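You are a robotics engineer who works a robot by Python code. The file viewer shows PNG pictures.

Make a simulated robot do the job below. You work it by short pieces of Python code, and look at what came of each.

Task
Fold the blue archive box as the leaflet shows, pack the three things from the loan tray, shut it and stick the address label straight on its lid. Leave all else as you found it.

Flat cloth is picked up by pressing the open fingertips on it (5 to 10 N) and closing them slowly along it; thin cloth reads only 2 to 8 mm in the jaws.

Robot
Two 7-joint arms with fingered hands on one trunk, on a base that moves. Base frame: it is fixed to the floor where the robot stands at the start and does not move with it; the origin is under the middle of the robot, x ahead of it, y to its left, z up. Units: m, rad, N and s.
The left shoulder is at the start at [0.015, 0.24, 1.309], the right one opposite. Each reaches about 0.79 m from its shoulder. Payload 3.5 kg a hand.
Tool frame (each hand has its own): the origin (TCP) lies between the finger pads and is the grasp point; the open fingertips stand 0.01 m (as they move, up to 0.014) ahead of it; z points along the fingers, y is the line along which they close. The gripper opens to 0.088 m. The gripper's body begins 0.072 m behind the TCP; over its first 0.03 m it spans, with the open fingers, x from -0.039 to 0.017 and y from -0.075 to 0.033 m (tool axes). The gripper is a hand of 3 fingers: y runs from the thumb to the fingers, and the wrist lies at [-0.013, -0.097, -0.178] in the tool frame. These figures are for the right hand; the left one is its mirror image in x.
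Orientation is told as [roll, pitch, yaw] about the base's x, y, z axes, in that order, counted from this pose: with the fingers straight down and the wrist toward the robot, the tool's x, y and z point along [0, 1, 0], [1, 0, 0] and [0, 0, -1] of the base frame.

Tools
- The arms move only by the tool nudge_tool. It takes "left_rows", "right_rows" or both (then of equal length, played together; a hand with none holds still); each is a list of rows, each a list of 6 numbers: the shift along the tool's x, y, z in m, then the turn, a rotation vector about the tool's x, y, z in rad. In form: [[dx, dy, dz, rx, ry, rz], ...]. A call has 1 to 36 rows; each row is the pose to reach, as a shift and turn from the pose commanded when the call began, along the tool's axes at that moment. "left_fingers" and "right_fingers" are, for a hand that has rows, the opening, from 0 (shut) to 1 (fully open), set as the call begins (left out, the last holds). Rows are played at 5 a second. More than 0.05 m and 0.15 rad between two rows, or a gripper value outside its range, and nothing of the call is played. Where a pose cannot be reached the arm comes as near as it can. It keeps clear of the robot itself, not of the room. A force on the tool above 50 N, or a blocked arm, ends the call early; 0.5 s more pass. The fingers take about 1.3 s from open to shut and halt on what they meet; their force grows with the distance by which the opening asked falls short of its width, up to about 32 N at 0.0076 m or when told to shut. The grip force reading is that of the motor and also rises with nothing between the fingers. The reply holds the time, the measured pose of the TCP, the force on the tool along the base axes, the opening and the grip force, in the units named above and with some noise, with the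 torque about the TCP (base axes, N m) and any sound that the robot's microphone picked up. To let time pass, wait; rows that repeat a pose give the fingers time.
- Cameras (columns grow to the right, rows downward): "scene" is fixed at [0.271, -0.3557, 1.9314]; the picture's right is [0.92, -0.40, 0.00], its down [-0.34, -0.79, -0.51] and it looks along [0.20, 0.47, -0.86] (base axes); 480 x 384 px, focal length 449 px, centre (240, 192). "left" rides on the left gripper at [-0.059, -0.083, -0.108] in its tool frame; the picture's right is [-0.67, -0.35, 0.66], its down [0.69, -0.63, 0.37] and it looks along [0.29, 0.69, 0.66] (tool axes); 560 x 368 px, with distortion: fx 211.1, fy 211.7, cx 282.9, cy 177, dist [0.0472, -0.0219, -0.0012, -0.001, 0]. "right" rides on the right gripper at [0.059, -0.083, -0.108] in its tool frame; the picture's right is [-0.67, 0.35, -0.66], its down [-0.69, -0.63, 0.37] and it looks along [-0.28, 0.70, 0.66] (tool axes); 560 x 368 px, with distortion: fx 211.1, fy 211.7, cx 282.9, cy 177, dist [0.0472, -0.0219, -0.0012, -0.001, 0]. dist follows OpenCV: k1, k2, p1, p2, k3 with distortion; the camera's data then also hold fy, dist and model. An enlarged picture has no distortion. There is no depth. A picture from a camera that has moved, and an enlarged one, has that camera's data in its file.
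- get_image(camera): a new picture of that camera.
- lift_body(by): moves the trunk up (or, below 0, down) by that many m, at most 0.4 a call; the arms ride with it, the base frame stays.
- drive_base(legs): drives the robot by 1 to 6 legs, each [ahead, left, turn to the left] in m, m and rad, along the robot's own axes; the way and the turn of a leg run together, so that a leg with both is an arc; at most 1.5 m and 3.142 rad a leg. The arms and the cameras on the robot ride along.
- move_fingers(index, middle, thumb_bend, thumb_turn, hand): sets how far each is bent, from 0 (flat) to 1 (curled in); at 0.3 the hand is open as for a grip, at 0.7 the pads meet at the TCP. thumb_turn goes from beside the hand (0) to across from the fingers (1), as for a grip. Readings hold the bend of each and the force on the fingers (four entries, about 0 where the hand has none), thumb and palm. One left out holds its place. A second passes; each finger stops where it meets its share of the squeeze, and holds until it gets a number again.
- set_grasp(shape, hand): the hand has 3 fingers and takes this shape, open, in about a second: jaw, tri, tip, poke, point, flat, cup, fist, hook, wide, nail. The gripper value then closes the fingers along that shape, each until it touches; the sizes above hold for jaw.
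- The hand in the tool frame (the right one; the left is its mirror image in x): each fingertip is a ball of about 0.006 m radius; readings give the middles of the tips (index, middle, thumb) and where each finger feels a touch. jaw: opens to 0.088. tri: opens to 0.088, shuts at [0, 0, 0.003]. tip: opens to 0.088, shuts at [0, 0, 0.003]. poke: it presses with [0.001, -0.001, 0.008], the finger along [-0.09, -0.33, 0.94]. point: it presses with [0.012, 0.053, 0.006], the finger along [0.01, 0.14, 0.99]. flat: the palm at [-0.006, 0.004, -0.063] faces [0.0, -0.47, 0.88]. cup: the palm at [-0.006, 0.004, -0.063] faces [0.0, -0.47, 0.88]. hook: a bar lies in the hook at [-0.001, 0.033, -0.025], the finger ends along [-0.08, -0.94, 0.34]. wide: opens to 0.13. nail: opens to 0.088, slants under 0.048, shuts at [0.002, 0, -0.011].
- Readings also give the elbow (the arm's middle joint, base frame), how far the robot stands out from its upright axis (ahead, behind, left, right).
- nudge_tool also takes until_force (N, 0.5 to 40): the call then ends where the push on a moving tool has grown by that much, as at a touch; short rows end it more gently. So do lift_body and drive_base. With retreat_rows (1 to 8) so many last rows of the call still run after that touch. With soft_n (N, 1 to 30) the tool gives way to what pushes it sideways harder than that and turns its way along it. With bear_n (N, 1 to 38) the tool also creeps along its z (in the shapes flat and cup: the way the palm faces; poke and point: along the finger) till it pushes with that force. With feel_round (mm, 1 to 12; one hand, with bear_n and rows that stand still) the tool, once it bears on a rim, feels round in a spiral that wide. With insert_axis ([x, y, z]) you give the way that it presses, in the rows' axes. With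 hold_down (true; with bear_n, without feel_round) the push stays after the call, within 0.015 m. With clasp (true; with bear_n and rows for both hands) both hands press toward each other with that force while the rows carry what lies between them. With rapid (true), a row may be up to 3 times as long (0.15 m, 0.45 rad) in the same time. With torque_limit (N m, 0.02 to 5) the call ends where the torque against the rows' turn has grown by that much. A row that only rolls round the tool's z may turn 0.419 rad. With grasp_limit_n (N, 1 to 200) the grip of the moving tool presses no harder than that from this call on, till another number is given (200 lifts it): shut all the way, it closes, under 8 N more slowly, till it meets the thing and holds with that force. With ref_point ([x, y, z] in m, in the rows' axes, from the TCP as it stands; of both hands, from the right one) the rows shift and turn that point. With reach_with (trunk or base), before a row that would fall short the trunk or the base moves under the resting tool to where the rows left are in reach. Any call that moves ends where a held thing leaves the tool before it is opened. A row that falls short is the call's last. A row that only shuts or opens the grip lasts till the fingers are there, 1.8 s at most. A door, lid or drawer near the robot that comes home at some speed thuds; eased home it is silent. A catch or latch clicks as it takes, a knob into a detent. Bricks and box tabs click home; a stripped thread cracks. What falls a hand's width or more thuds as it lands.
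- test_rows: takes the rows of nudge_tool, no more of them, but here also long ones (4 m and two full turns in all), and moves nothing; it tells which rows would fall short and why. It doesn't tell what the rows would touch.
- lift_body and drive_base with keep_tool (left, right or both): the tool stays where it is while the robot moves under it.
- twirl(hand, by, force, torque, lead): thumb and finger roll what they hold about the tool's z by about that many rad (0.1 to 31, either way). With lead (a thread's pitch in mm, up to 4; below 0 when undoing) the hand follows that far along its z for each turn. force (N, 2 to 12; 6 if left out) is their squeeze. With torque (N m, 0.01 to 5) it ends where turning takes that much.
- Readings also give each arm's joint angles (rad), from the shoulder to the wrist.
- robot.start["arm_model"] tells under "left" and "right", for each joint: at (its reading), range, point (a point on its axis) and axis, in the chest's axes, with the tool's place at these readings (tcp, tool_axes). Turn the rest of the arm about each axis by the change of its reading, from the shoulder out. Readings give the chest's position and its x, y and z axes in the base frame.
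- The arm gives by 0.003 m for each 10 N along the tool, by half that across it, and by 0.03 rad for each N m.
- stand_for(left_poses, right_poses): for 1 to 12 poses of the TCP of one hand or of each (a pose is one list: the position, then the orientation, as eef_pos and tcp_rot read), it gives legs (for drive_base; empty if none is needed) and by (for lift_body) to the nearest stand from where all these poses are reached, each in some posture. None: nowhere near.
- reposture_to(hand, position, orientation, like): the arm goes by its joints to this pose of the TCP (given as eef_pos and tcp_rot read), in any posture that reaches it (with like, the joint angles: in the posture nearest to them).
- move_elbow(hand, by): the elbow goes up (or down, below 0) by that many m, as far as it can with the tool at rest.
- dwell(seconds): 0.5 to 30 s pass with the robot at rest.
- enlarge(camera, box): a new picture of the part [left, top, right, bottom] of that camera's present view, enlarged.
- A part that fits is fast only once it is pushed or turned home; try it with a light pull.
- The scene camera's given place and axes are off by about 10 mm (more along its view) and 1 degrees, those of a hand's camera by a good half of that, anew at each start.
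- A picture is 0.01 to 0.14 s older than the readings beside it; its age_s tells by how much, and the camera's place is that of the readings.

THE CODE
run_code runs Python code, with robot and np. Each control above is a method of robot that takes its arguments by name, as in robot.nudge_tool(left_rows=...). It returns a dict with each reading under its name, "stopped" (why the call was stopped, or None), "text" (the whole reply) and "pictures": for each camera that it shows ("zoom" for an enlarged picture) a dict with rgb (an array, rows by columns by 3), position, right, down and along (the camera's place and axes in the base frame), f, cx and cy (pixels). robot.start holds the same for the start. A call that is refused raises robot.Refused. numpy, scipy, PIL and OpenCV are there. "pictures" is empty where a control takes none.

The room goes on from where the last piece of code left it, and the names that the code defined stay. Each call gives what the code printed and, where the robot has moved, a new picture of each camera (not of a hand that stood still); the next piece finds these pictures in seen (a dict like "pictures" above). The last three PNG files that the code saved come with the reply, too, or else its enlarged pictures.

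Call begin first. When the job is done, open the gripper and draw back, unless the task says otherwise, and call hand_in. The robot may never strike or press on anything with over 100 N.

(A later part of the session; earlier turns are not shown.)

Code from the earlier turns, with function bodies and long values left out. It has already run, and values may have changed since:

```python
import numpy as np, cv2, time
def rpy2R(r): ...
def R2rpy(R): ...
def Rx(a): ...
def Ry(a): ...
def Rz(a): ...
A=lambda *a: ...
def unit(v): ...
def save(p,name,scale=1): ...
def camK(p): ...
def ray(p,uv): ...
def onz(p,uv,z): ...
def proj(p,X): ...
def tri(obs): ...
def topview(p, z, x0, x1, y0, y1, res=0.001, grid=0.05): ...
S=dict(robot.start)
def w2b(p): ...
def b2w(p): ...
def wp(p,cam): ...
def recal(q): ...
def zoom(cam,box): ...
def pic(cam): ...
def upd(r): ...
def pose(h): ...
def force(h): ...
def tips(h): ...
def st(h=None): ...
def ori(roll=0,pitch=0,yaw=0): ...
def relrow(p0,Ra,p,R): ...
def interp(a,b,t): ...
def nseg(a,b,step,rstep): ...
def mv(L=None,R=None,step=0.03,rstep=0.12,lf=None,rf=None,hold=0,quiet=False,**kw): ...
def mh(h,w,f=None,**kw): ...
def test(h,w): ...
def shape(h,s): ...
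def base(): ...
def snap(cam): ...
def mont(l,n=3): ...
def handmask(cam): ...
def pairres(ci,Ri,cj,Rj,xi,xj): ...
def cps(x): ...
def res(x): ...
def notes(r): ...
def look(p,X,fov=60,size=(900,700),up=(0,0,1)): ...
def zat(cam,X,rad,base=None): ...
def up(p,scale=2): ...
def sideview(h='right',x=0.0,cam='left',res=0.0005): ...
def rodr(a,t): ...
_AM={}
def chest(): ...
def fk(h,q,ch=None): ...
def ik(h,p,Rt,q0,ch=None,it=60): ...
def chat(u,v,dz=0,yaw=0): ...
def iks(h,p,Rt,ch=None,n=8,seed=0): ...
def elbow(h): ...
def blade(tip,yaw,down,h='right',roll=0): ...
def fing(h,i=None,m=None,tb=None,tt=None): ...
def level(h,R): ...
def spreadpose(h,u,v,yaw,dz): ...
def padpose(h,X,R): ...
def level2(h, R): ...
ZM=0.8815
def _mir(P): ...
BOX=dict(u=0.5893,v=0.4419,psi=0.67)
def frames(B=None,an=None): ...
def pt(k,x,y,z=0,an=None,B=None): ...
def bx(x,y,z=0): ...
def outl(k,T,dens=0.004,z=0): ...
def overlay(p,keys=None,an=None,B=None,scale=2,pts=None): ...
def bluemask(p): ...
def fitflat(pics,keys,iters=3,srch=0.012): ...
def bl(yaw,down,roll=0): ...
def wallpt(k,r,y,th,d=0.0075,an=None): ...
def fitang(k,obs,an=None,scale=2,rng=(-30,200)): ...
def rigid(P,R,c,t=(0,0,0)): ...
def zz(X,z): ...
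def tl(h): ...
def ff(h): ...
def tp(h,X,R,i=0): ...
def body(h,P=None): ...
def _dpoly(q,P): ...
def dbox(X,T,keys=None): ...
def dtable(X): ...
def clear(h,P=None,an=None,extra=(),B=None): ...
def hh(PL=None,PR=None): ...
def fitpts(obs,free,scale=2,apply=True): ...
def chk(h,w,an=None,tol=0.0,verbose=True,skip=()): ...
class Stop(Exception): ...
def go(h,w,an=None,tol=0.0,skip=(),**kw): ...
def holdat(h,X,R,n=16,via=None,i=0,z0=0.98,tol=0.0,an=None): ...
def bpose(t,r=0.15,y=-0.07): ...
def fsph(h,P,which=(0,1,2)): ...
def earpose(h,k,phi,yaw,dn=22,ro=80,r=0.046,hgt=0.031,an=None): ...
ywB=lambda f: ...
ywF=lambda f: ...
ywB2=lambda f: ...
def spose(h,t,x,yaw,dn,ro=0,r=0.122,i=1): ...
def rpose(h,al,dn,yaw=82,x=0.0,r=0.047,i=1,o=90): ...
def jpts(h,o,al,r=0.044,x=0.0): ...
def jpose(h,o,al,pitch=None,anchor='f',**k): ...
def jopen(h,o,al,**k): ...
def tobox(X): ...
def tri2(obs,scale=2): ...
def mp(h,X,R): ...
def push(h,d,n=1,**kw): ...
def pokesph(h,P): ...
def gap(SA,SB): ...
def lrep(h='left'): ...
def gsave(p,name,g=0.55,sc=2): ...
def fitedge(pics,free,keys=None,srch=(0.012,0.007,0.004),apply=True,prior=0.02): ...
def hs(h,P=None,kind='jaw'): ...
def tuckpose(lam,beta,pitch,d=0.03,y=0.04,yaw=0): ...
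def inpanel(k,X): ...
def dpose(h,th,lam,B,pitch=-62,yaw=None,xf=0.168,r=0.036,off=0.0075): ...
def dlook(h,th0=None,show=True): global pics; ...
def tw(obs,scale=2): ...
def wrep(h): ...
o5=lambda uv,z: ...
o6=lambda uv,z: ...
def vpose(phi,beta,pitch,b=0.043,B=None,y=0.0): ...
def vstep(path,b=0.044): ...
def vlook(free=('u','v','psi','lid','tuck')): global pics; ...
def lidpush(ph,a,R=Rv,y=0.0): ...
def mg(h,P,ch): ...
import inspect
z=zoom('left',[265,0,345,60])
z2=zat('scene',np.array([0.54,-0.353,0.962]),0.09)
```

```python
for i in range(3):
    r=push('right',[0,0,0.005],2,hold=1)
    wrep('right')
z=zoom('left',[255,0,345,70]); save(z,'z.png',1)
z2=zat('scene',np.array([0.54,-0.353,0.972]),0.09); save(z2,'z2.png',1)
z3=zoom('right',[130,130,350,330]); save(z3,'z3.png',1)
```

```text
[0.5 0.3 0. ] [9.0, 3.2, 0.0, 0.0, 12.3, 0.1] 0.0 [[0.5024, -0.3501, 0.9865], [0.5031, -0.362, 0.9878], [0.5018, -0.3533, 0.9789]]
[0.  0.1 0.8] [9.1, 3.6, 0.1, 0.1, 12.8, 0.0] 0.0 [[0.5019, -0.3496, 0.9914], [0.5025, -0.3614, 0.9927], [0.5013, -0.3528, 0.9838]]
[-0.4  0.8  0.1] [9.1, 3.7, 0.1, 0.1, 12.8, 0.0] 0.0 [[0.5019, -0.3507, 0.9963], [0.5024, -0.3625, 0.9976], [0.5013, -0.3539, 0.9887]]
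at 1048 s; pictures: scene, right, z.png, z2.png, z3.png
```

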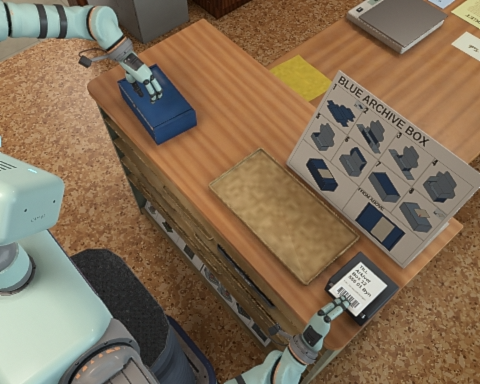

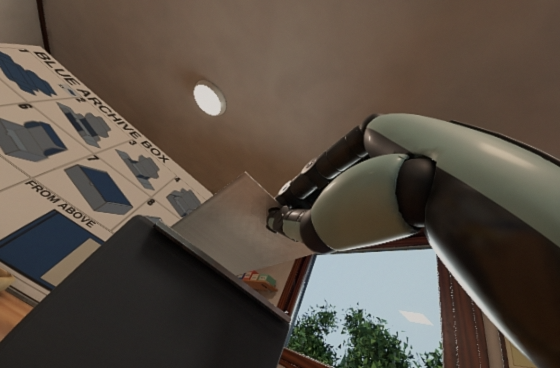

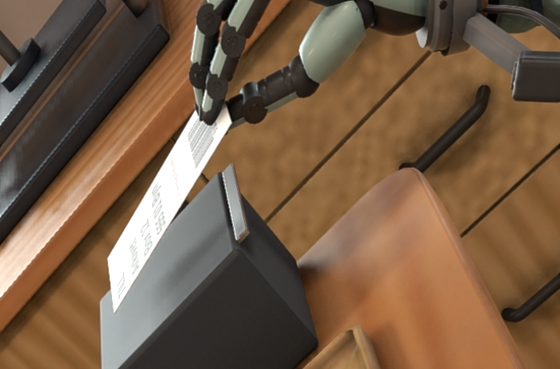

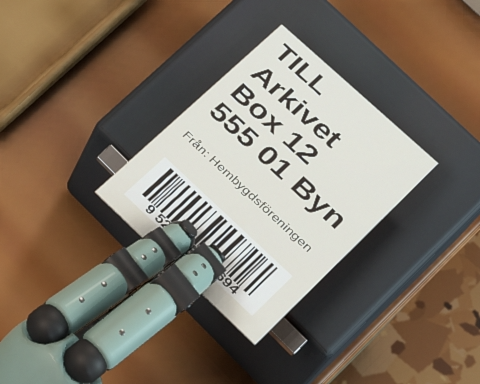

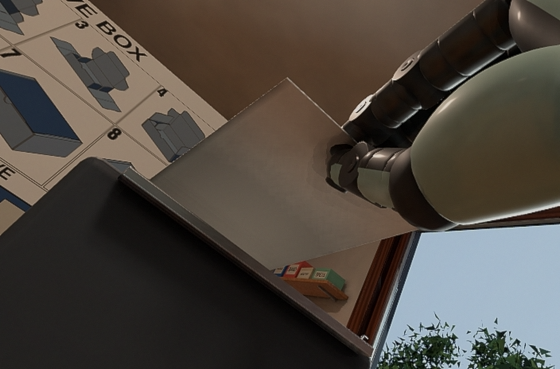

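```python
r=push('right',[0,0,0.05],6,hold=3); wrep('right')
pR,RR=pose('right'); print(pR)
c=pR+np.array([0.045,0,-0.008])
zl=zat('left',c,0.09); save(zl,'z.png',2)
zs=zat('scene',c,0.085); save(zs,'z2.png',2)
zr=zoom('right',[130,140,350,320]); save(zr,'z3.png',2)
```

```text
[ 0.4 -0.8  0.6] [9.1, 3.8, 0.0, 0.1, 12.9, 0.0] 0.0 [[0.5031, -0.3498, 1.0453], [0.5036, -0.3616, 1.0466], [0.5012, -0.3543, 1.0377]]
[ 0.5006 -0.352   1.0424]
at 1050 s; pictures: scene, right, z.png, z2.png, z3.png
```

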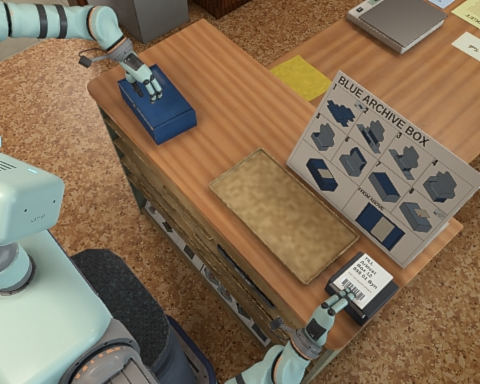

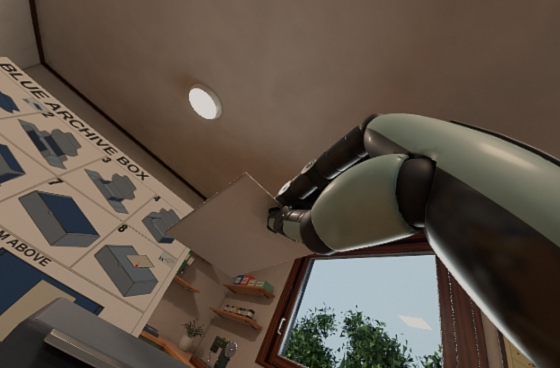

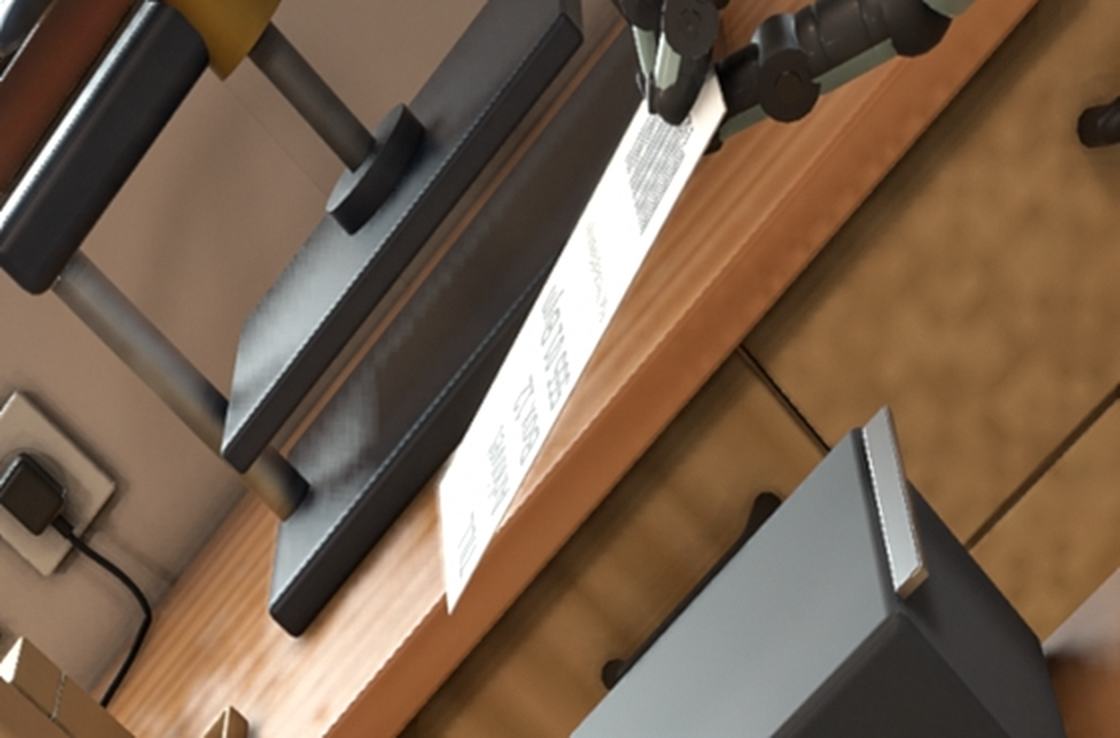

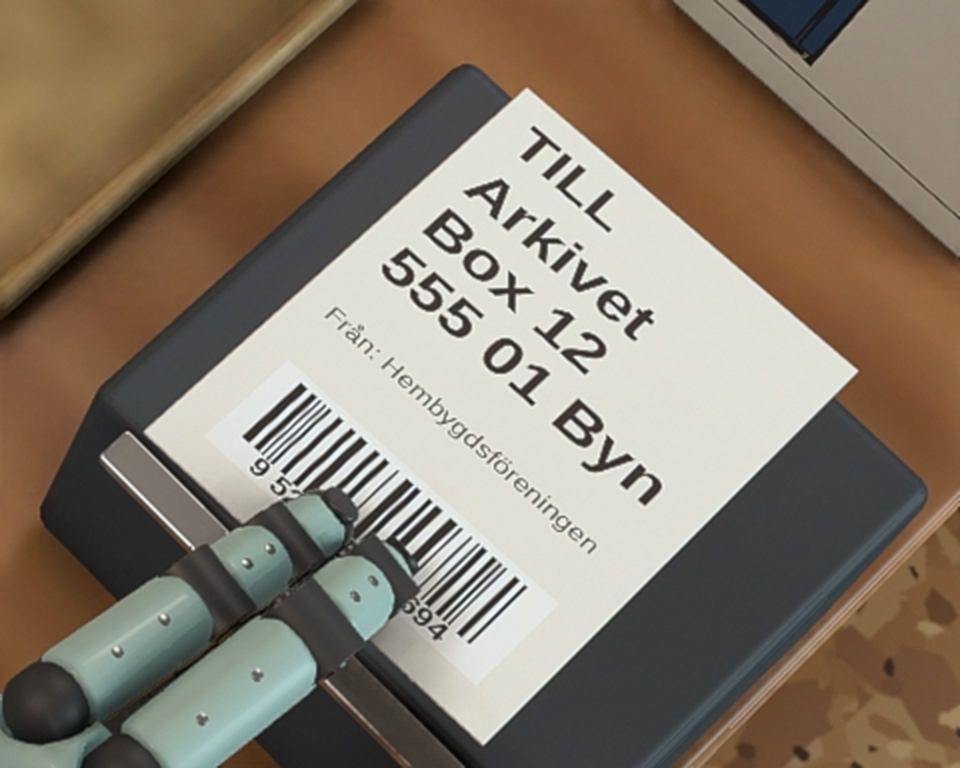

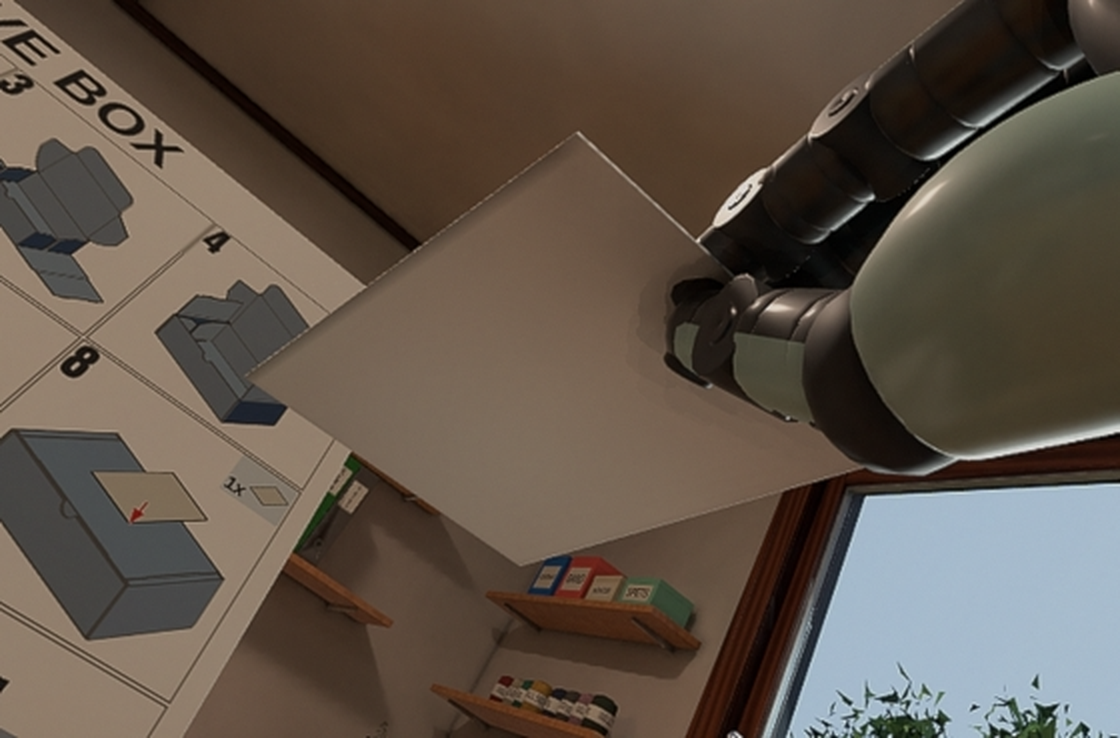

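```python
from scipy.optimize import least_squares
from scipy.spatial.transform import Rotation as Rot
obs={'FL':[(zs,(528,88)),(zl,(450,612)),(zr,(246,376))],
     'FR':[(zs,(858,371)),(zl,(440,484)),(zr,(521,567))],
     'NL':[(zs,(145,434)),(zl,(726,112)),(zr,(578,132))],
     'NR':[(zs,(483,745))]}
for k in ('FL','FR','NL'): print(k,tw(obs[k]))
LC={'FL':(1,1),'FR':(1,-1),'NL':(-1,1),'NR':(-1,-1)}
def labfit(obs,x0,L=0.1145,W=0.0765,free=False,scale=2):
    def corner(x,k):
        l,w=(x[6],x[7]) if free else (L,W)
        return x[:3]+Rot.from_euler('xyz',x[3:6],degrees=True).as_matrix()@np.array([LC[k][0]*l/2,LC[k][1]*w/2,0])
    def res(x):
        o=[]
        for k,v in obs.items():
            X=corner(x,k)
            for p,uv in v:
                q=np.ravel(proj(p,X)); uv1=(np.array(uv)+.5)/scale-.5
                d=np.linalg.norm(X-campos(p))
                o+=list((q[:2]-uv1)/p['f']*d*1000)
        return np.array(o)
    x0=np.r_[x0,L,W] if free else np.array(x0,float)
    s=least_squares(res,x0,x_scale=np.r_[[.001]*3,[1]*3,[.001]*(2 if free else 0)])
    return s.x,np.round(s.fun,1)
print({k:(type(v),np.shape(v)) for k,v in zs.items()})
print(zs['position'],zl['position'],zr['position'])
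```

```text
FL (array([ 0.6043, -0.3166,  1.0177]), array([0.1, 1. , 1.1]))
FR (array([ 0.6054, -0.3921,  1.0202]), array([0. , 0.9, 0.9]))
NL (array([ 0.4927, -0.3173,  1.0394]), array([0.1, 0.8, 0.7]))
{'position': (<class 'numpy.ndarray'>, (3,)), 'right': (<class 'numpy.ndarray'>, (3,)), 'down': (<class 'numpy.ndarray'>, (3,)), 'along': (<class 'numpy.ndarray'>, (3,)), 'f': (<class 'float'>, ()), 'cx': (<class 'float'>, ()), 'cy': (<class 'float'>, ()), 'age_s': (<class 'float'>, ()), 'rgb': (<class 'numpy.ndarray'>, (384, 480, 3)), 'cam': (<class 'str'>, ()), 'raw': (<class 'dict'>, ())}
[ 0.1389 -0.4262  1.9353] [0.4036 0.3966 1.1893] [ 0.3991 -0.2993  0.973 ]
at 1050 s; pictures: none, as the robot has not moved
```

```python
campos=lambda p:p['position']
x,e=labfit(obs,[0.55,-0.354,1.03,0,10,0],free=True); print(np.round(x,4),e)
x,e=labfit(obs,[0.55,-0.354,1.03,0,10,0],L=0.114,W=0.076); print(np.round(x,4),e)
pR,RR=pose('right')
LR=Rot.from_euler('xyz',x[3:6],degrees=True).as_matrix()
LABp=RR.T@(x[:3]-pR); LABR=RR.T@LR
print(LABp,np.round(LABR,3))
print(np.round(RR,3))
print([np.round(LR.T@(t-x[:3]),4) for t in tips('right')])
print(base())
```

```text
[ 0.5492 -0.3547  1.0297 -1.901  10.935   0.4096  0.1136  0.0755] [ 0.2  0.  -0.8 -1.1 -1.4  0.6 -0.1 -0.1 -0.5 -1.1 -1.   0.8  0.2 -0.1  0.  -0.7 -0.9  0.7 -0.1  0. ]
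[ 0.5492 -0.3547  1.0297 -1.9326 10.9495  0.3834] [ 0.2 -0.2 -0.9 -0.8 -1.6  0.6  0.3  0.  -0.6 -1.1 -0.8  0.9 -0.1 -0.2  0.2 -1.  -0.9  0.4 -0.   0.4]
[-0.0024 -0.0095  0.0493] [[ 0.013  0.999  0.034]
 [-0.126 -0.033  0.991]
 [ 0.992 -0.017  0.125]]
[[ 0.006  0.065  0.998]
 [ 1.     0.001 -0.006]
 [-0.002  0.998 -0.065]]
[array([-0.0482,  0.005 ,  0.0068]), array([-0.048 , -0.0068,  0.0077]), array([-0.0487,  0.0008, -0.0013])]
(array([ 0.0334, -0.031 ]), np.float64(0.6221987983433337))
at 1050 s; pictures: none, as the robot has not moved
```

```python
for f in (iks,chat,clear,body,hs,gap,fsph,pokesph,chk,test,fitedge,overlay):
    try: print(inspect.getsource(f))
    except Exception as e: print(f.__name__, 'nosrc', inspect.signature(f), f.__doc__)
import subprocess
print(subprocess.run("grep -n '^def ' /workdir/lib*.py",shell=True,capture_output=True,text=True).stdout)
```

```text
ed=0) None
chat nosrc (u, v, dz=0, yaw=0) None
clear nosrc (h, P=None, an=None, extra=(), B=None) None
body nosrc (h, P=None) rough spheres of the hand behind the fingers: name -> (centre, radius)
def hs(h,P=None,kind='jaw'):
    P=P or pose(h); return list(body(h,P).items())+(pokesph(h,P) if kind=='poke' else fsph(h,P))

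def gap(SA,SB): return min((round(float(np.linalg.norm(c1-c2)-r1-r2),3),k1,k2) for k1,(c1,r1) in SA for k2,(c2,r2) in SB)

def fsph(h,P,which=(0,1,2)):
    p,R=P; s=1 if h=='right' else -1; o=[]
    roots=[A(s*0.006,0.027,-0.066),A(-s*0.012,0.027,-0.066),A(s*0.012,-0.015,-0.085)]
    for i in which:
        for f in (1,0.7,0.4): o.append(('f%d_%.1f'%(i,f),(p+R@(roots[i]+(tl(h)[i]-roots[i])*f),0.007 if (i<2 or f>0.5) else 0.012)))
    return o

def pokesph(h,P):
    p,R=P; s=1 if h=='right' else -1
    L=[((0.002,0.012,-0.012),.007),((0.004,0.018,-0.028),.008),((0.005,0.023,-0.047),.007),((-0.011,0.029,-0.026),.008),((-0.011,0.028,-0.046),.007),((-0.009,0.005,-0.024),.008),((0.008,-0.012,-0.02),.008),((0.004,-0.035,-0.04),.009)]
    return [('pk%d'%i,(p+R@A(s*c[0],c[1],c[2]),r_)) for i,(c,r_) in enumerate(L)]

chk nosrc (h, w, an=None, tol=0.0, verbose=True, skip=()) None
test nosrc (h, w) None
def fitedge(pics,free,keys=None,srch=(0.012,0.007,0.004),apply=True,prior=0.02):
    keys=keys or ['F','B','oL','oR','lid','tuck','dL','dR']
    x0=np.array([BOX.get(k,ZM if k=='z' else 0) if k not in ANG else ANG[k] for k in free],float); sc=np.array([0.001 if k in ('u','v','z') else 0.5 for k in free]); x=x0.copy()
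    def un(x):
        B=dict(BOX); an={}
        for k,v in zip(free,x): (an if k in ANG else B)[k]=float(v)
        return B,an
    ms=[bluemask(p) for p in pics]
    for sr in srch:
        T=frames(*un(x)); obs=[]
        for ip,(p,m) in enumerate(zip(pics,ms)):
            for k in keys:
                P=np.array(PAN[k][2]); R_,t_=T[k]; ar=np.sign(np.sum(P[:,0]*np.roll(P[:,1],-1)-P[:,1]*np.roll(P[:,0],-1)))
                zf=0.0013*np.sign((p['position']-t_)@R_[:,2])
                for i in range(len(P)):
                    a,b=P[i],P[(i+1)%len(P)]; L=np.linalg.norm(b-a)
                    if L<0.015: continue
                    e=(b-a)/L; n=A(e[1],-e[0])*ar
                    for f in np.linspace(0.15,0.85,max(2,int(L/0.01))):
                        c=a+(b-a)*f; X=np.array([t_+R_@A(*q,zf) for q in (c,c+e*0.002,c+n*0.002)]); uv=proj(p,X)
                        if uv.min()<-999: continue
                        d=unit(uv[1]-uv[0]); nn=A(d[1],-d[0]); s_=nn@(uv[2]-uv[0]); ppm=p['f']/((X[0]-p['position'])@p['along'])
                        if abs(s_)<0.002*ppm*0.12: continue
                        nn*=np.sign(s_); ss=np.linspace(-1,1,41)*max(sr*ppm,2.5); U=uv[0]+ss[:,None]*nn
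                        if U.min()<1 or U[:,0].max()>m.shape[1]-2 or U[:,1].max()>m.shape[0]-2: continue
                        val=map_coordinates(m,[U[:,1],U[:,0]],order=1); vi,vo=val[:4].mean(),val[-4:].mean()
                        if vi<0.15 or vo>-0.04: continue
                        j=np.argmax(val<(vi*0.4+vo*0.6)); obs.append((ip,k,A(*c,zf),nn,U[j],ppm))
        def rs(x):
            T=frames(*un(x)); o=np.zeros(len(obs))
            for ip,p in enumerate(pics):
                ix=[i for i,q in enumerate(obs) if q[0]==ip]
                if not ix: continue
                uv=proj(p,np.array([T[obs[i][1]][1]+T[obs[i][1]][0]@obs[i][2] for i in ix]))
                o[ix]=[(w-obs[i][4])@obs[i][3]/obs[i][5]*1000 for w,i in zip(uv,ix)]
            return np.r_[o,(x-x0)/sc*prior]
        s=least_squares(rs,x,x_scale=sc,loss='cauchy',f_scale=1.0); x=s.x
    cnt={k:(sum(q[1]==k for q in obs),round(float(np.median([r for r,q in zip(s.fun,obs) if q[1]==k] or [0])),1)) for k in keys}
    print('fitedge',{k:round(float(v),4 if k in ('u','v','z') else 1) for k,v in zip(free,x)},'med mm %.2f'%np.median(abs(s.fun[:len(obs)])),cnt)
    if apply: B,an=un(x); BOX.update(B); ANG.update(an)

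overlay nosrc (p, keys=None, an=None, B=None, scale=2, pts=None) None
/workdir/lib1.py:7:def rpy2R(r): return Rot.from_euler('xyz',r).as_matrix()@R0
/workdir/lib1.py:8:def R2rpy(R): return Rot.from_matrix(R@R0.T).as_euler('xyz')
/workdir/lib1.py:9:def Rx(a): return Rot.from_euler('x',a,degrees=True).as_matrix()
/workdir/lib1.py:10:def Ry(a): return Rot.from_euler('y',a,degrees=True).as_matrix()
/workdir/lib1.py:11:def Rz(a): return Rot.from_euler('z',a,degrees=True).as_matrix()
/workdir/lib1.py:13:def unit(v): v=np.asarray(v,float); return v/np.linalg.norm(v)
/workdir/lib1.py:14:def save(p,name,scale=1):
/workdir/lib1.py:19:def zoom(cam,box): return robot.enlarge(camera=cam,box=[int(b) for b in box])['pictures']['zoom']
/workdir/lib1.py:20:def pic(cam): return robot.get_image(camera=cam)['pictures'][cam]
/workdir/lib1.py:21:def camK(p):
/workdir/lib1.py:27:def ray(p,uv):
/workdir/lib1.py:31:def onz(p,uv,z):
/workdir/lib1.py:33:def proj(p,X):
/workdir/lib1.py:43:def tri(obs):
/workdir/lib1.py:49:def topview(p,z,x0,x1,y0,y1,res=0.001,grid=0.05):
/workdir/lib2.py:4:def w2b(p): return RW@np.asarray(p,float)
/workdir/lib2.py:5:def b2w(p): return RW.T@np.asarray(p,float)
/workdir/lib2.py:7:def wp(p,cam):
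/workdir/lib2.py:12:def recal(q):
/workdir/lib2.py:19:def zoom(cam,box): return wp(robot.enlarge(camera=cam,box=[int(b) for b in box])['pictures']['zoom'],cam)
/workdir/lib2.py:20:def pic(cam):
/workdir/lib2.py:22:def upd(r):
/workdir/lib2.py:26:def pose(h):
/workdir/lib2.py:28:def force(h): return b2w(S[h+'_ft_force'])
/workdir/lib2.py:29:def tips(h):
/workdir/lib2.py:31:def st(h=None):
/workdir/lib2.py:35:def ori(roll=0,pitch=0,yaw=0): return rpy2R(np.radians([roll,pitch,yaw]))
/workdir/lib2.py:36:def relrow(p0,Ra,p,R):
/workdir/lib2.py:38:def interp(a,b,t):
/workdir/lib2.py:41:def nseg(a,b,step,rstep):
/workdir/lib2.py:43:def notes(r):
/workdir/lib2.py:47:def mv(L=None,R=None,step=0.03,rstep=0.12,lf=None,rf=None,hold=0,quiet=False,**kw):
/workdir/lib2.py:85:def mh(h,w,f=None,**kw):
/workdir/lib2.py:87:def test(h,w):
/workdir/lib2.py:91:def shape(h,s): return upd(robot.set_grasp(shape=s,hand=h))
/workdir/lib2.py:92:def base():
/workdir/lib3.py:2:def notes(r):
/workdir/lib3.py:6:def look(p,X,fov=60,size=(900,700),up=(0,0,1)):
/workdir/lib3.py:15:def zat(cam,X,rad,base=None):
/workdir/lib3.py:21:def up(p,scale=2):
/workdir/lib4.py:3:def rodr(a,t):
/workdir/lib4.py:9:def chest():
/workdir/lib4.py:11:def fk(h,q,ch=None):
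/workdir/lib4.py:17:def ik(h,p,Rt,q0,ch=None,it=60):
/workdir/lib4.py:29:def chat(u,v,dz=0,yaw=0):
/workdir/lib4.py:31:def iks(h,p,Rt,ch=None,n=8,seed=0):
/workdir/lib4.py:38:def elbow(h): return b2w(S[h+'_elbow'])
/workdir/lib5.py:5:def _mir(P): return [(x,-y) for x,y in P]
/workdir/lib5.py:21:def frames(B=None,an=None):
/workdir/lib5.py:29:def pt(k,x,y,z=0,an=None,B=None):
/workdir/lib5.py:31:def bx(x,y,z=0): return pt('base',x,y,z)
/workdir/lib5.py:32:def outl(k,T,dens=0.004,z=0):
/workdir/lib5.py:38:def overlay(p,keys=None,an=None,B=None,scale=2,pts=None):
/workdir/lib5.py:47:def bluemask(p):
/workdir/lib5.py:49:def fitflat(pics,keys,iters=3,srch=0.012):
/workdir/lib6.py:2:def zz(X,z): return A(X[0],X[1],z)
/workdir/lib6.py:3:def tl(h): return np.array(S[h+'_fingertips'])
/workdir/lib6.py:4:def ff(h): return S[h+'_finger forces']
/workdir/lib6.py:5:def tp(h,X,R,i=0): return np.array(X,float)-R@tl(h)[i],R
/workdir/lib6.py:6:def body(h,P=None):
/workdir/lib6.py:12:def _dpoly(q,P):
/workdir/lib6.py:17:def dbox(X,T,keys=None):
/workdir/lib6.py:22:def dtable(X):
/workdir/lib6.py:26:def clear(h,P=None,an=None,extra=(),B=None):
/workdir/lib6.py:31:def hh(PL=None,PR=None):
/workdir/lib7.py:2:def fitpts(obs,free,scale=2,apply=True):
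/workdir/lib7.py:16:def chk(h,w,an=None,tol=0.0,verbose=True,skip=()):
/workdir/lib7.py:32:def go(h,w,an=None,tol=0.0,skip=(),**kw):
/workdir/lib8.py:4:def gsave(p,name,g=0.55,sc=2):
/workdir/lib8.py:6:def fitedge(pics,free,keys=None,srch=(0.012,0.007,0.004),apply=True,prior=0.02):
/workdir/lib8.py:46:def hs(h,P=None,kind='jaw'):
at 1050 s; pictures: none, as the robot has not moved
```

```python
LL,LW=0.114,0.076
def labtarget(tilt,cx=0.002,cy=-0.020,zt=0.0667,dz=0.0,yaw=0.0,roll=0.0):
    """hand pose so that the label's far edge is at lid height+dz, tilted by tilt"""
    Rb_=Rz(BOX['psi']+yaw); Rl=Rb_@Ry(tilt)@Rx(roll)
    far=bx(cx,cy,zt+dz)+Rb_@A(LL/2,0,0)
    c=far-Rl@A(LL/2,0,0)
    Rh=Rl@LABR.T
    return c-Rh@LABp,Rh
for tilt in (8,12,16,20):
    P=labtarget(tilt); print(tilt,np.round(tobox(P[0]),4),np.round(np.degrees(R2rpy(P[1])),1),np.round(P[1][:,2],3),clear('right',P))
P=labtarget(12)
PLp=tp('left',bx(0.045,-0.02,0.076),Rz(BOX['psi'])@ori(0,-15,-70))
for u in (0.04,0.0):
  for v in (0.45,0.52,0.6):
    for dz in (-0.07,-0.15):
        o=iks('right',*P,ch=chat(u,v,dz)); o2=iks('left',*PLp,ch=chat(u,v,dz))
        print(u,v,dz,'R',[(round(a[0],2),np.round(a[1],2).tolist(),np.round(a[2],2).tolist()) for a in o[:1]],'L',[(round(a[0],2),np.round(a[2],2).tolist()) for a in o2[:1]])
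print(_AM['right'][5].tolist())
```

```text
8 [-0.0466 -0.017   0.0849] [ 66.9 -88.  -75.4] [ 0.989 -0.147 -0.014] [(0.005, 'cam', 'table'), (0.007, 'flange', 'table'), (0.013, 'wrist0', 'table')]
12 [-0.0451 -0.017   0.0922] [ 20.4 -84.9 -28.9] [ 0.986 -0.147 -0.084] [(0.015, 'cam', 'table'), (0.02, 'flange', 'table'), (0.02, 'wrist0', 'table')]
16 [-0.043  -0.017   0.0994] [ 10.9 -81.  -19.6] [ 0.977 -0.146 -0.153] [(0.027, 'cam', 'table'), (0.029, 'thb', 'F'), (0.029, 'wrist0', 'table')]
20 [-0.0405 -0.017   0.1065] [  7.2 -77.1 -15.9] [ 0.964 -0.144 -0.221] [(0.034, 'thb', 'F'), (0.04, 'wrist0', 'table'), (0.041, 'cam', 'table')]
0.04 0.45 -0.07 R [(np.float64(0.52), [0.5, 0.2, -1.18, 1.35, -1.08, -1.8, 2.48], [0.21, 0.19, 0.98])] L [(np.float64(0.67), [0.34, 0.7, 1.11])]
0.04 0.45 -0.15 R [(np.float64(0.72), [0.63, 0.31, -1.23, 1.65, -0.87, -1.86, 2.27], [0.25, 0.16, 0.93])] L [(np.float64(0.74), [0.35, 0.72, 1.06])]
0.04 0.52 -0.07 R [(np.float64(0.58), [0.2, 0.22, -0.8, 1.5, -1.59, -1.36, 2.42], [0.13, 0.24, 0.95])] L [(np.float64(0.5), [0.34, 0.71, 1.13])]
0.04 0.52 -0.15 R [(np.float64(0.72), [0.31, 0.36, -0.89, 1.79, -1.28, -1.4, 2.13], [0.17, 0.2, 0.89])] L [(np.float64(0.59), [0.36, 0.73, 1.07])]
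0.04 0.6 -0.07 R [(np.float64(0.49), [0.2, 0.48, -0.83, 1.61, -1.42, -1.42, 2.52], [0.13, 0.24, 0.97])] L []
0.04 0.6 -0.15 R [(np.float64(0.63), [0.1, 0.4, -0.61, 1.89, -1.51, -1.07, 2.18], [0.11, 0.26, 0.88])] L [(np.float64(0.36), [0.35, 0.72, 1.13])]
0.0 0.45 -0.07 R [(np.float64(0.48), [0.44, 0.07, -0.92, 1.19, -1.41, -1.53, 2.48], [0.16, 0.22, 0.97])] L [(np.float64(0.3), [0.32, 0.64, 1.16])]
0.0 0.45 -0.15 R [(np.float64(0.67), [0.7, 0.29, -1.2, 1.52, -0.84, -1.81, 2.33], [0.22, 0.17, 0.94])] L [(np.float64(0.63), [0.32, 0.67, 1.09])]
0.0 0.52 -0.07 R [(np.float64(0.53), [0.3, 0.19, -0.76, 1.36, -1.58, -1.33, 2.48], [0.12, 0.25, 0.96])] L []
0.0 0.52 -0.15 R [(np.float64(0.74), [0.52, 0.43, -1.01, 1.67, -1.05, -1.57, 2.26], [0.18, 0.19, 0.92])] L []
0.0 0.6 -0.07 R [(np.float64(0.45), [0.28, 0.42, -0.78, 1.47, -1.45, -1.36, 2.55], [0.12, 0.26, 0.97])] L []
0.0 0.6 -0.15 R [(np.float64(0.76), [0.2, 0.37, -0.57, 1.76, -1.52, -1.03, 2.22], [0.1, 0.27, 0.88])] L []
[[-1.15192, 2.96706], [-0.40143, 2.56563], [-2.56563, 2.56563], [0.03491, 2.51327], [-2.86234, 2.86234], [-2.86234, 2.86234], [-3.00197, 3.00197]]
at 1050 s; pictures: none, as the robot has not moved
```

```python
q0=np.array(S['right_joint angles']); rg=_AM['right'][5]
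pR,RR=pose('right'); b0=base()[0]
for (u,v,dz) in [(0.04,0.45,-0.07),(0.04,0.5,-0.07),(0.04,0.55,-0.07),(0.04,0.5,-0.12),(0.04,0.55,-0.12),(0.02,0.55,-0.12)]:
    ch=chat(u,v,dz); st0=(pR+A(u-b0[0],v-b0[1],0),RR)
    P=labtarget(20); P2=(P[0]-A(0,0,0.024),P[1])
    q=q0.copy(); worst=9; emax=0
    for a,b in ((st0,(P[0]+A(0,0,0.05),P[1])),((P[0]+A(0,0,0.05),P[1]),P2),(P2,(P2[0]-A(0.06,0,0),P2[1]))):
        for t in np.linspace(0,1,12):
            pp=interp(a,b,t); q,e,PP=ik('right',pp[0],pp[1],q,ch); emax=max(emax,e); worst=min(worst,(q-rg[:,0]).min(),(rg[:,1]-q).min())
    print(u,v,dz,round(emax,4),round(worst,2),np.round(q,2),np.round(PP[3],2))
```

```text
0.04 0.45 -0.07 0.0003 0.03 [-0.2  -0.24 -0.56  1.57  0.34  0.93 -1.23] [0.02 0.3  0.95]
0.04 0.5 -0.07 0.0003 0.03 [-0.28 -0.23 -0.44  1.68  0.23  0.78 -1.01] [-0.    0.34  0.95]
0.04 0.55 -0.07 0.0002 0.03 [-0.34 -0.26 -0.27  1.77  0.01  0.66 -0.67] [-0.01  0.4   0.96]
0.04 0.5 -0.12 0.0003 0.03 [-0.24 -0.15 -0.54  1.86  0.59  0.71 -1.33] [0.   0.32 0.9 ]
0.04 0.55 -0.12 0.0003 0.03 [-0.3  -0.14 -0.4   1.95  0.51  0.56 -1.1 ] [-0.01  0.36  0.9 ]
0.02 0.55 -0.12 0.0003 0.03 [-0.24 -0.15 -0.37  1.9   0.54  0.55 -1.11] [-0.01  0.36  0.9 ]
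at 1050 s; pictures: none, as the robot has not moved
```

```python
r=upd(robot.drive_base(legs=[[0.003,0.36,0]])); print(notes(r),base(),r['stopped'])
print(test('left',[(pose('left')[0]+A(0,-0.2,0),pose('left')[1])])[:200])
wrep('right'); wrep('left')
```

```text
(array([0.0301, 0.335 ]), np.float64(0.7367903573694967)) None
every row is in reach
left fingertips at the last pose, as now bent (base frame): [[0.316, 0.601, 1.08], [0.327, 0.609, 1.08], [0.297, 0.635, 1.077]]
[ 0.3  0.3 -0.1] [9.2, 4.1, 0.1, 0.0, 13.3, 0.0] 0.0 [[0.5003, 0.0176, 1.0471], [0.5005, 0.0052, 1.0481], [0.4984, 0.0131, 1.0395]]
[ 1.  -0.3 -0.1] [0.1, 0.0, 0.0, 0.0, 0.0, 0.0] 0.0272 [[0.4889, 0.6721, 1.0796], [0.5023, 0.6762, 1.0793], [0.4817, 0.7104, 1.0768]]
at 1052 s; pictures: scene, right, left
```

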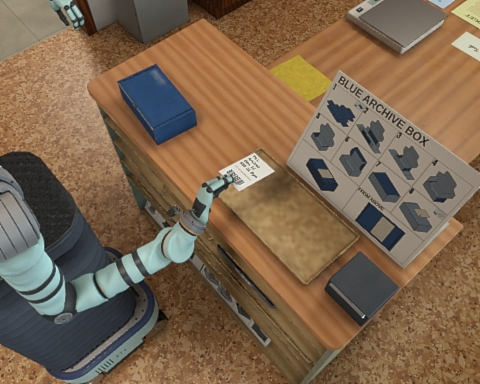

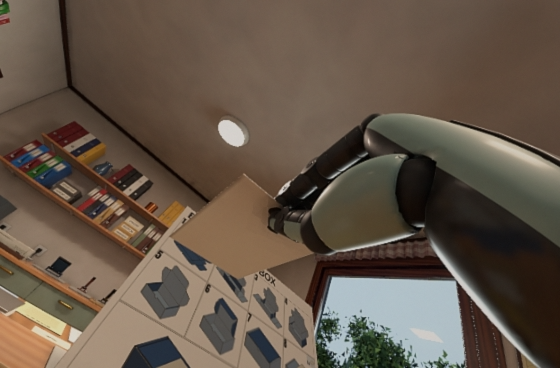

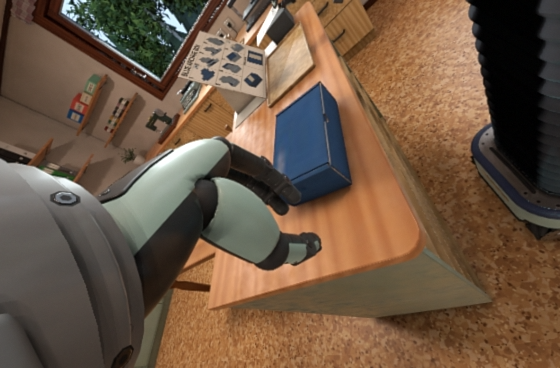

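```python
r=upd(robot.drive_base(legs=[[0.008,0.18,0]],keep_tool='left')); print(notes(r),base(),r['stopped'])
wrep('right'); wrep('left')
bs=zat('scene',bx(0,0,0.05),0.15); save(bs,'z.png',2)
bl=zat('left',bx(0,0,0.05),0.14); save(bl,'z2.png',2)
print(BOX)
fitedge([bs,bl],['u','v','psi'],keys=['F','B','oL','oR'],apply=False)
```

```text
(array([0.0427, 0.5115]), np.float64(0.3930156802910041)) None
[0.1 0.5 0.1] [9.1, 3.8, 0.0, 0.1, 12.8, 0.1] 0.0 [[0.5066, 0.191, 1.0463], [0.5069, 0.1793, 1.0478], [0.5046, 0.1865, 1.0387]]
[-0.6  0.5 -0.1] [0.0, 0.0, 0.1, 0.0, 0.0, 0.1] 0.0272 [[0.4899, 0.6663, 1.081], [0.5033, 0.6705, 1.0807], [0.4828, 0.7047, 1.0784]]
{'u': 0.562, 'v': 0.4285, 'psi': -7.5}
fitedge {'u': 0.5624, 'v': 0.4298, 'psi': -7.1} med mm 0.54 {'F': (56, 0.0), 'B': (42, 0.9), 'oL': (18, -0.1), 'oR': (12, -0.5)}
at 1056 s; pictures: scene, right, left, z.png, z2.png
```

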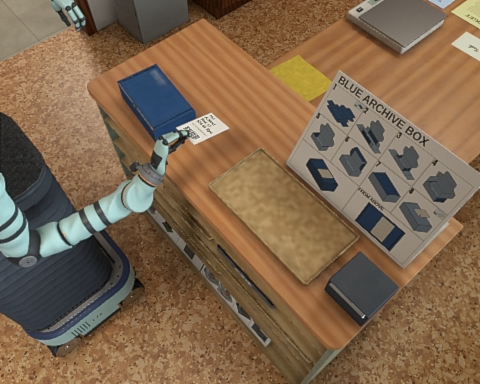

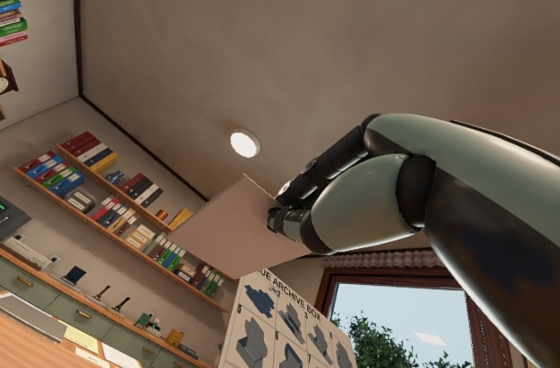

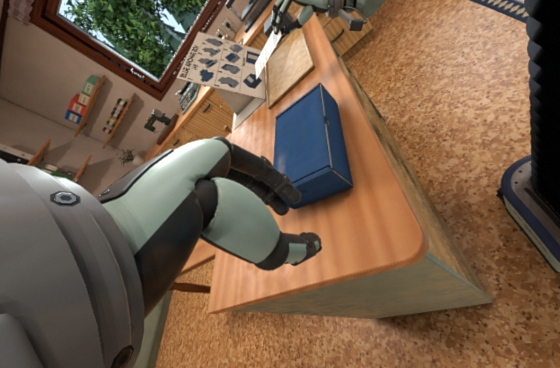

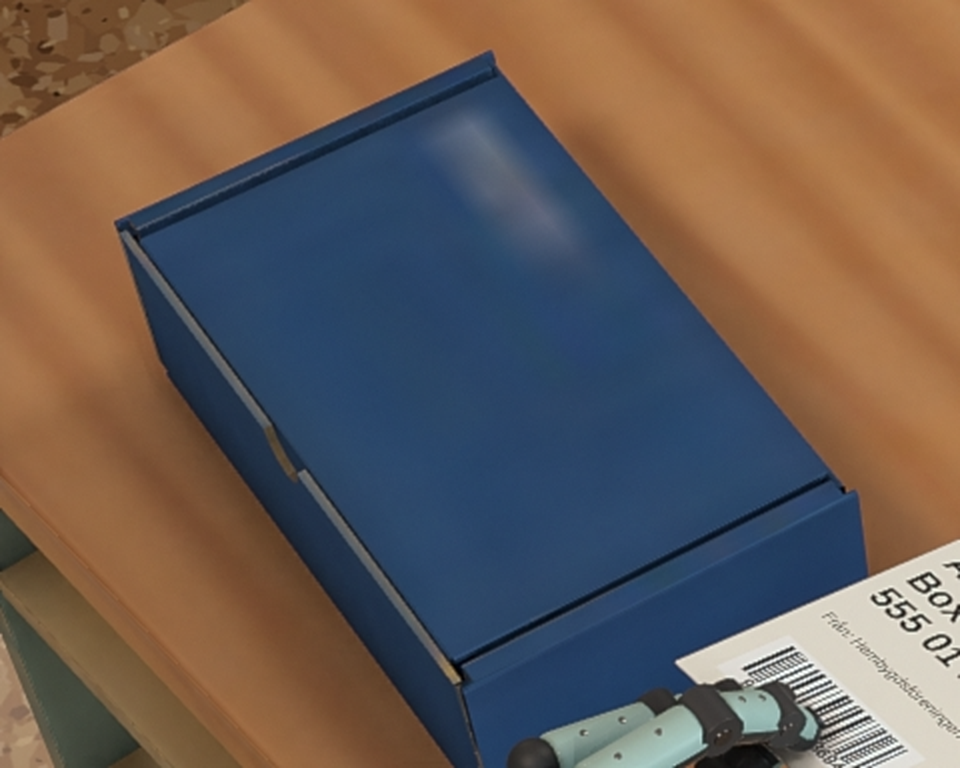

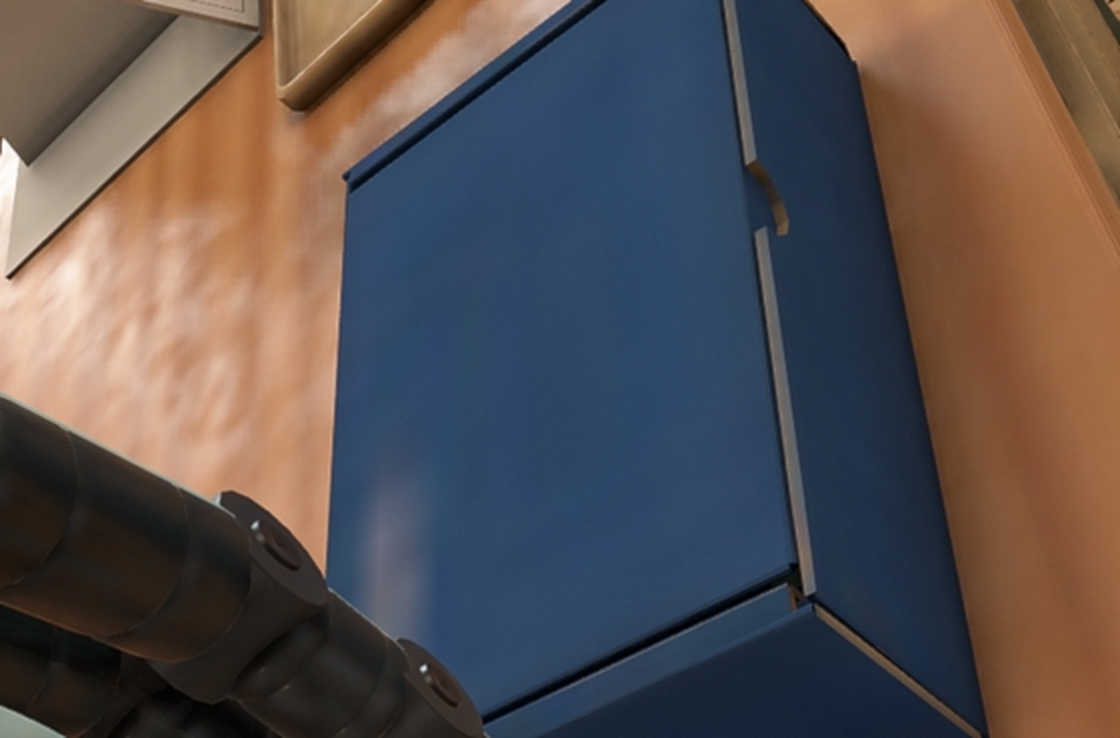

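```python
z1=zoom('scene',[345,180,425,255]); save(z1,'z.png',2)
z2=zoom('scene',[295,145,355,200]); save(z2,'z2.png',2)
z3=zoom('scene',[390,180,455,240]); save(z3,'z3.png',2)
```

```text
at 1056 s; pictures: z.png, z2.png, z3.png
```

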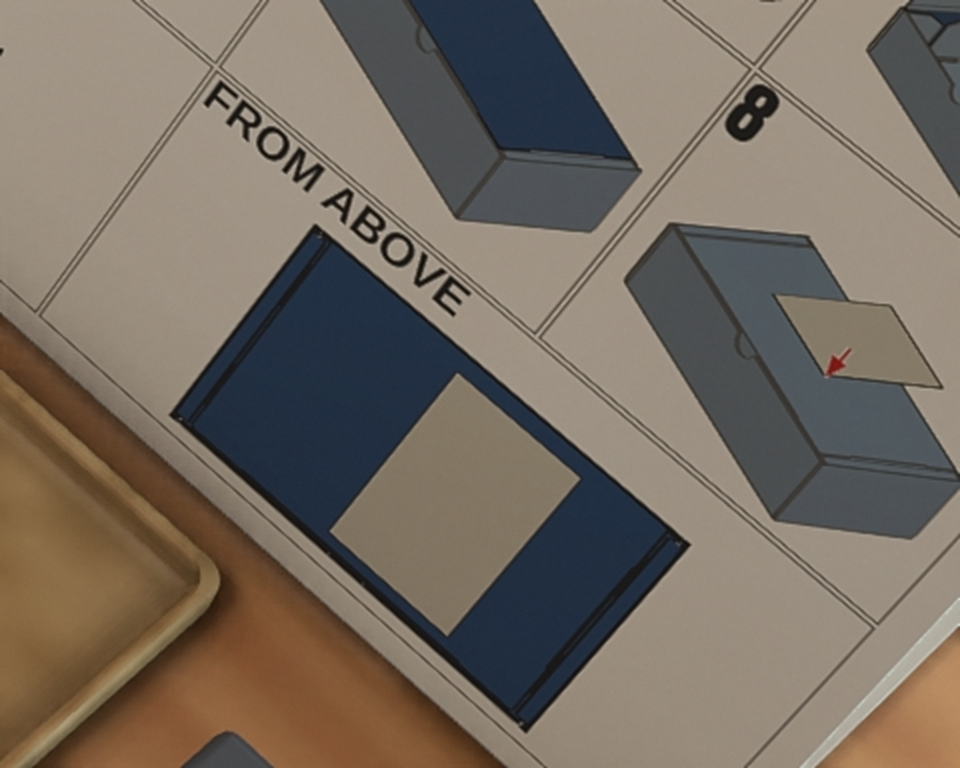

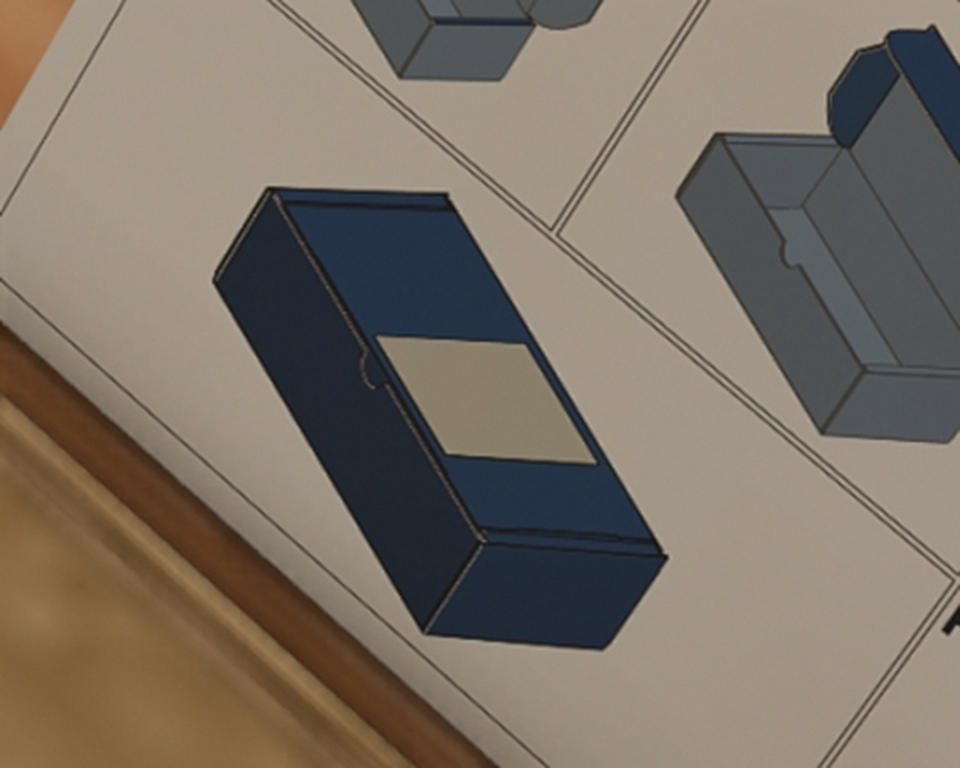

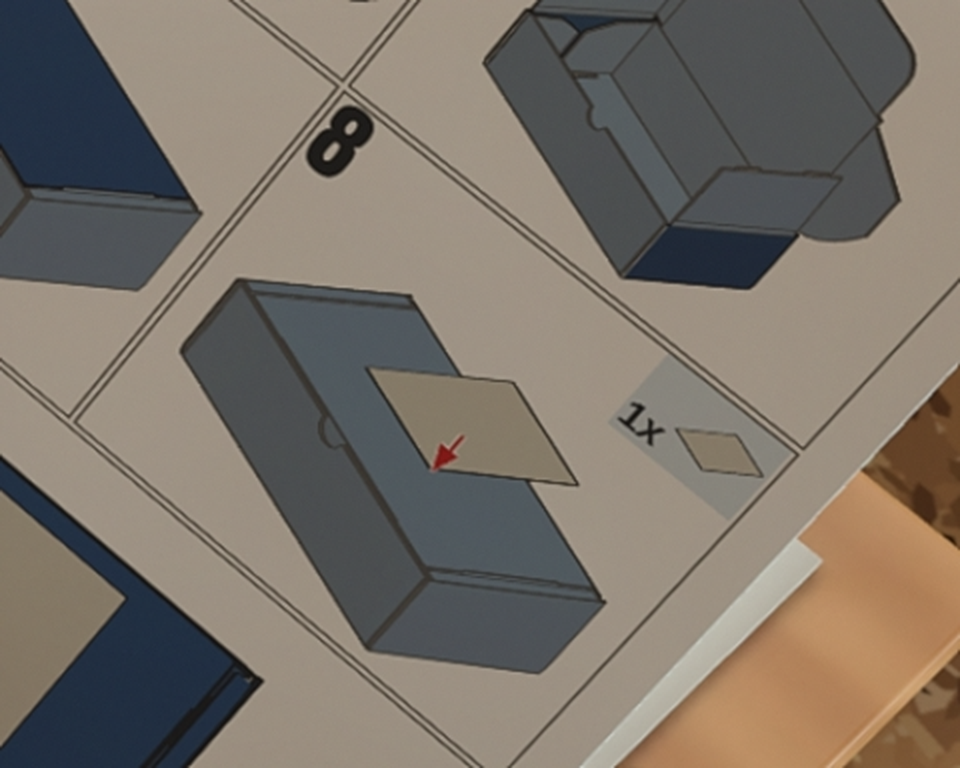

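```python
import cv2
H=cv2.getPerspectiveTransform(np.float32([(316,226),(689,545),(526,731),(171,415)]),np.float32([(69,116.5),(69,-116.5),(-69,-116.5),(-69,116.5)]))
q=cv2.perspectiveTransform(np.float32([[(458,373),(580,479),(447,636),(330,531)]]),H)[0]; print(np.round(q,1),q.mean(0))
# real lid
BOX.update(u=0.5624,v=0.4298,psi=-7.1)
for nm,o in {'lidFL':[(bs,(141,238)),(bl,(793,565))],'lidBR':[(bs,(830,474)),(bl,(348,193))],'notchR':[(bs,(303,472)),(bl,(749,162))],'notchL':[(bs,(268,424)),(bl,(762,231))],'F_L':[(bs,(125,233)),(bl,(809,592))]}.items():
    X,e=tw(o); print(nm,np.round(tobox(X),4),e)
for nm,uv in {'FL':(141,238),'BL':(498,72),'BR':(830,474),'FR':(455,658)}.items():
    print(nm,np.round(tobox(onz(bs,(np.array(uv)+.5)/2-.5,ZM+0.067)),4))
```

```text
[[ 58.2  17.9]
 [ 57.7 -58.5]
 [-58.3 -58.5]
 [-57.8  17.8]] [ -0.0321 -20.3382]
lidFL [-0.0649  0.1018  0.0669] [0.2 0.2]
lidBR [ 0.0647 -0.1038  0.0661] [0.6 0.6]
notchR [-0.067  -0.0122  0.0655] [0.7 0.7]
notchL [-0.0674  0.0109  0.0656] [0.3 0.3]
F_L [-0.0672  0.1083  0.0654] [0.7 0.7]
FL [-0.0651  0.1015  0.067 ]
BL [0.0636 0.1024 0.067 ]
BR [ 0.0638 -0.1049  0.067 ]
FR [-0.0647 -0.1034  0.067 ]
at 1056 s; pictures: none, as the robot has not moved
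```

```python
Rb=Rz(BOX['psi'])
CX,CY=-0.0005,-0.0213
shape('left','poke')
P=labtarget(20,CX,CY,dz=0.025)
pR,RR=pose('right')
w=[(A(pR[0],0.30,pR[2]),P[1]),(zz(P[0],pR[2]),P[1]),P]
print(chk('right',w))
RL=Rb@ori(0,-15,-70)
PL=tp('left',bx(0.045,0.07,0.14),RL)
print(chk('left',[PL]), gap(hs('left',PL,'poke'),hs('right',P)))
PLp=tp('left',bx(0.045,CY,0.076),RL); print(test('left',[PL,PLp])[:100], gap(hs('left',PLp,'poke'),hs('right',P)), clear('left',PLp))
print(tl('left'))
```

```text
right clearance (0.053, 'flange', 'F', 2) ok
True
left clearance (0.117, 'thb', 'sL', 0) ok
True (0.108, 'pk0', 'f0_1.0')
every row is in reach
left fingertips at the last pose, as now bent (base frame): [[0.445, 0.574, 0. (0.054, 'cam', 'f0_0.7') [(0.053, 'thb', 'lid'), (0.058, 'flange', 'lid'), (0.069, 'wrist0', 'iL')]
[[-0.0011  0.0051  0.0045]
 [ 0.0081 -0.0034 -0.0375]
 [-0.01    0.0009 -0.0328]]
at 1058 s; pictures: scene, left
```

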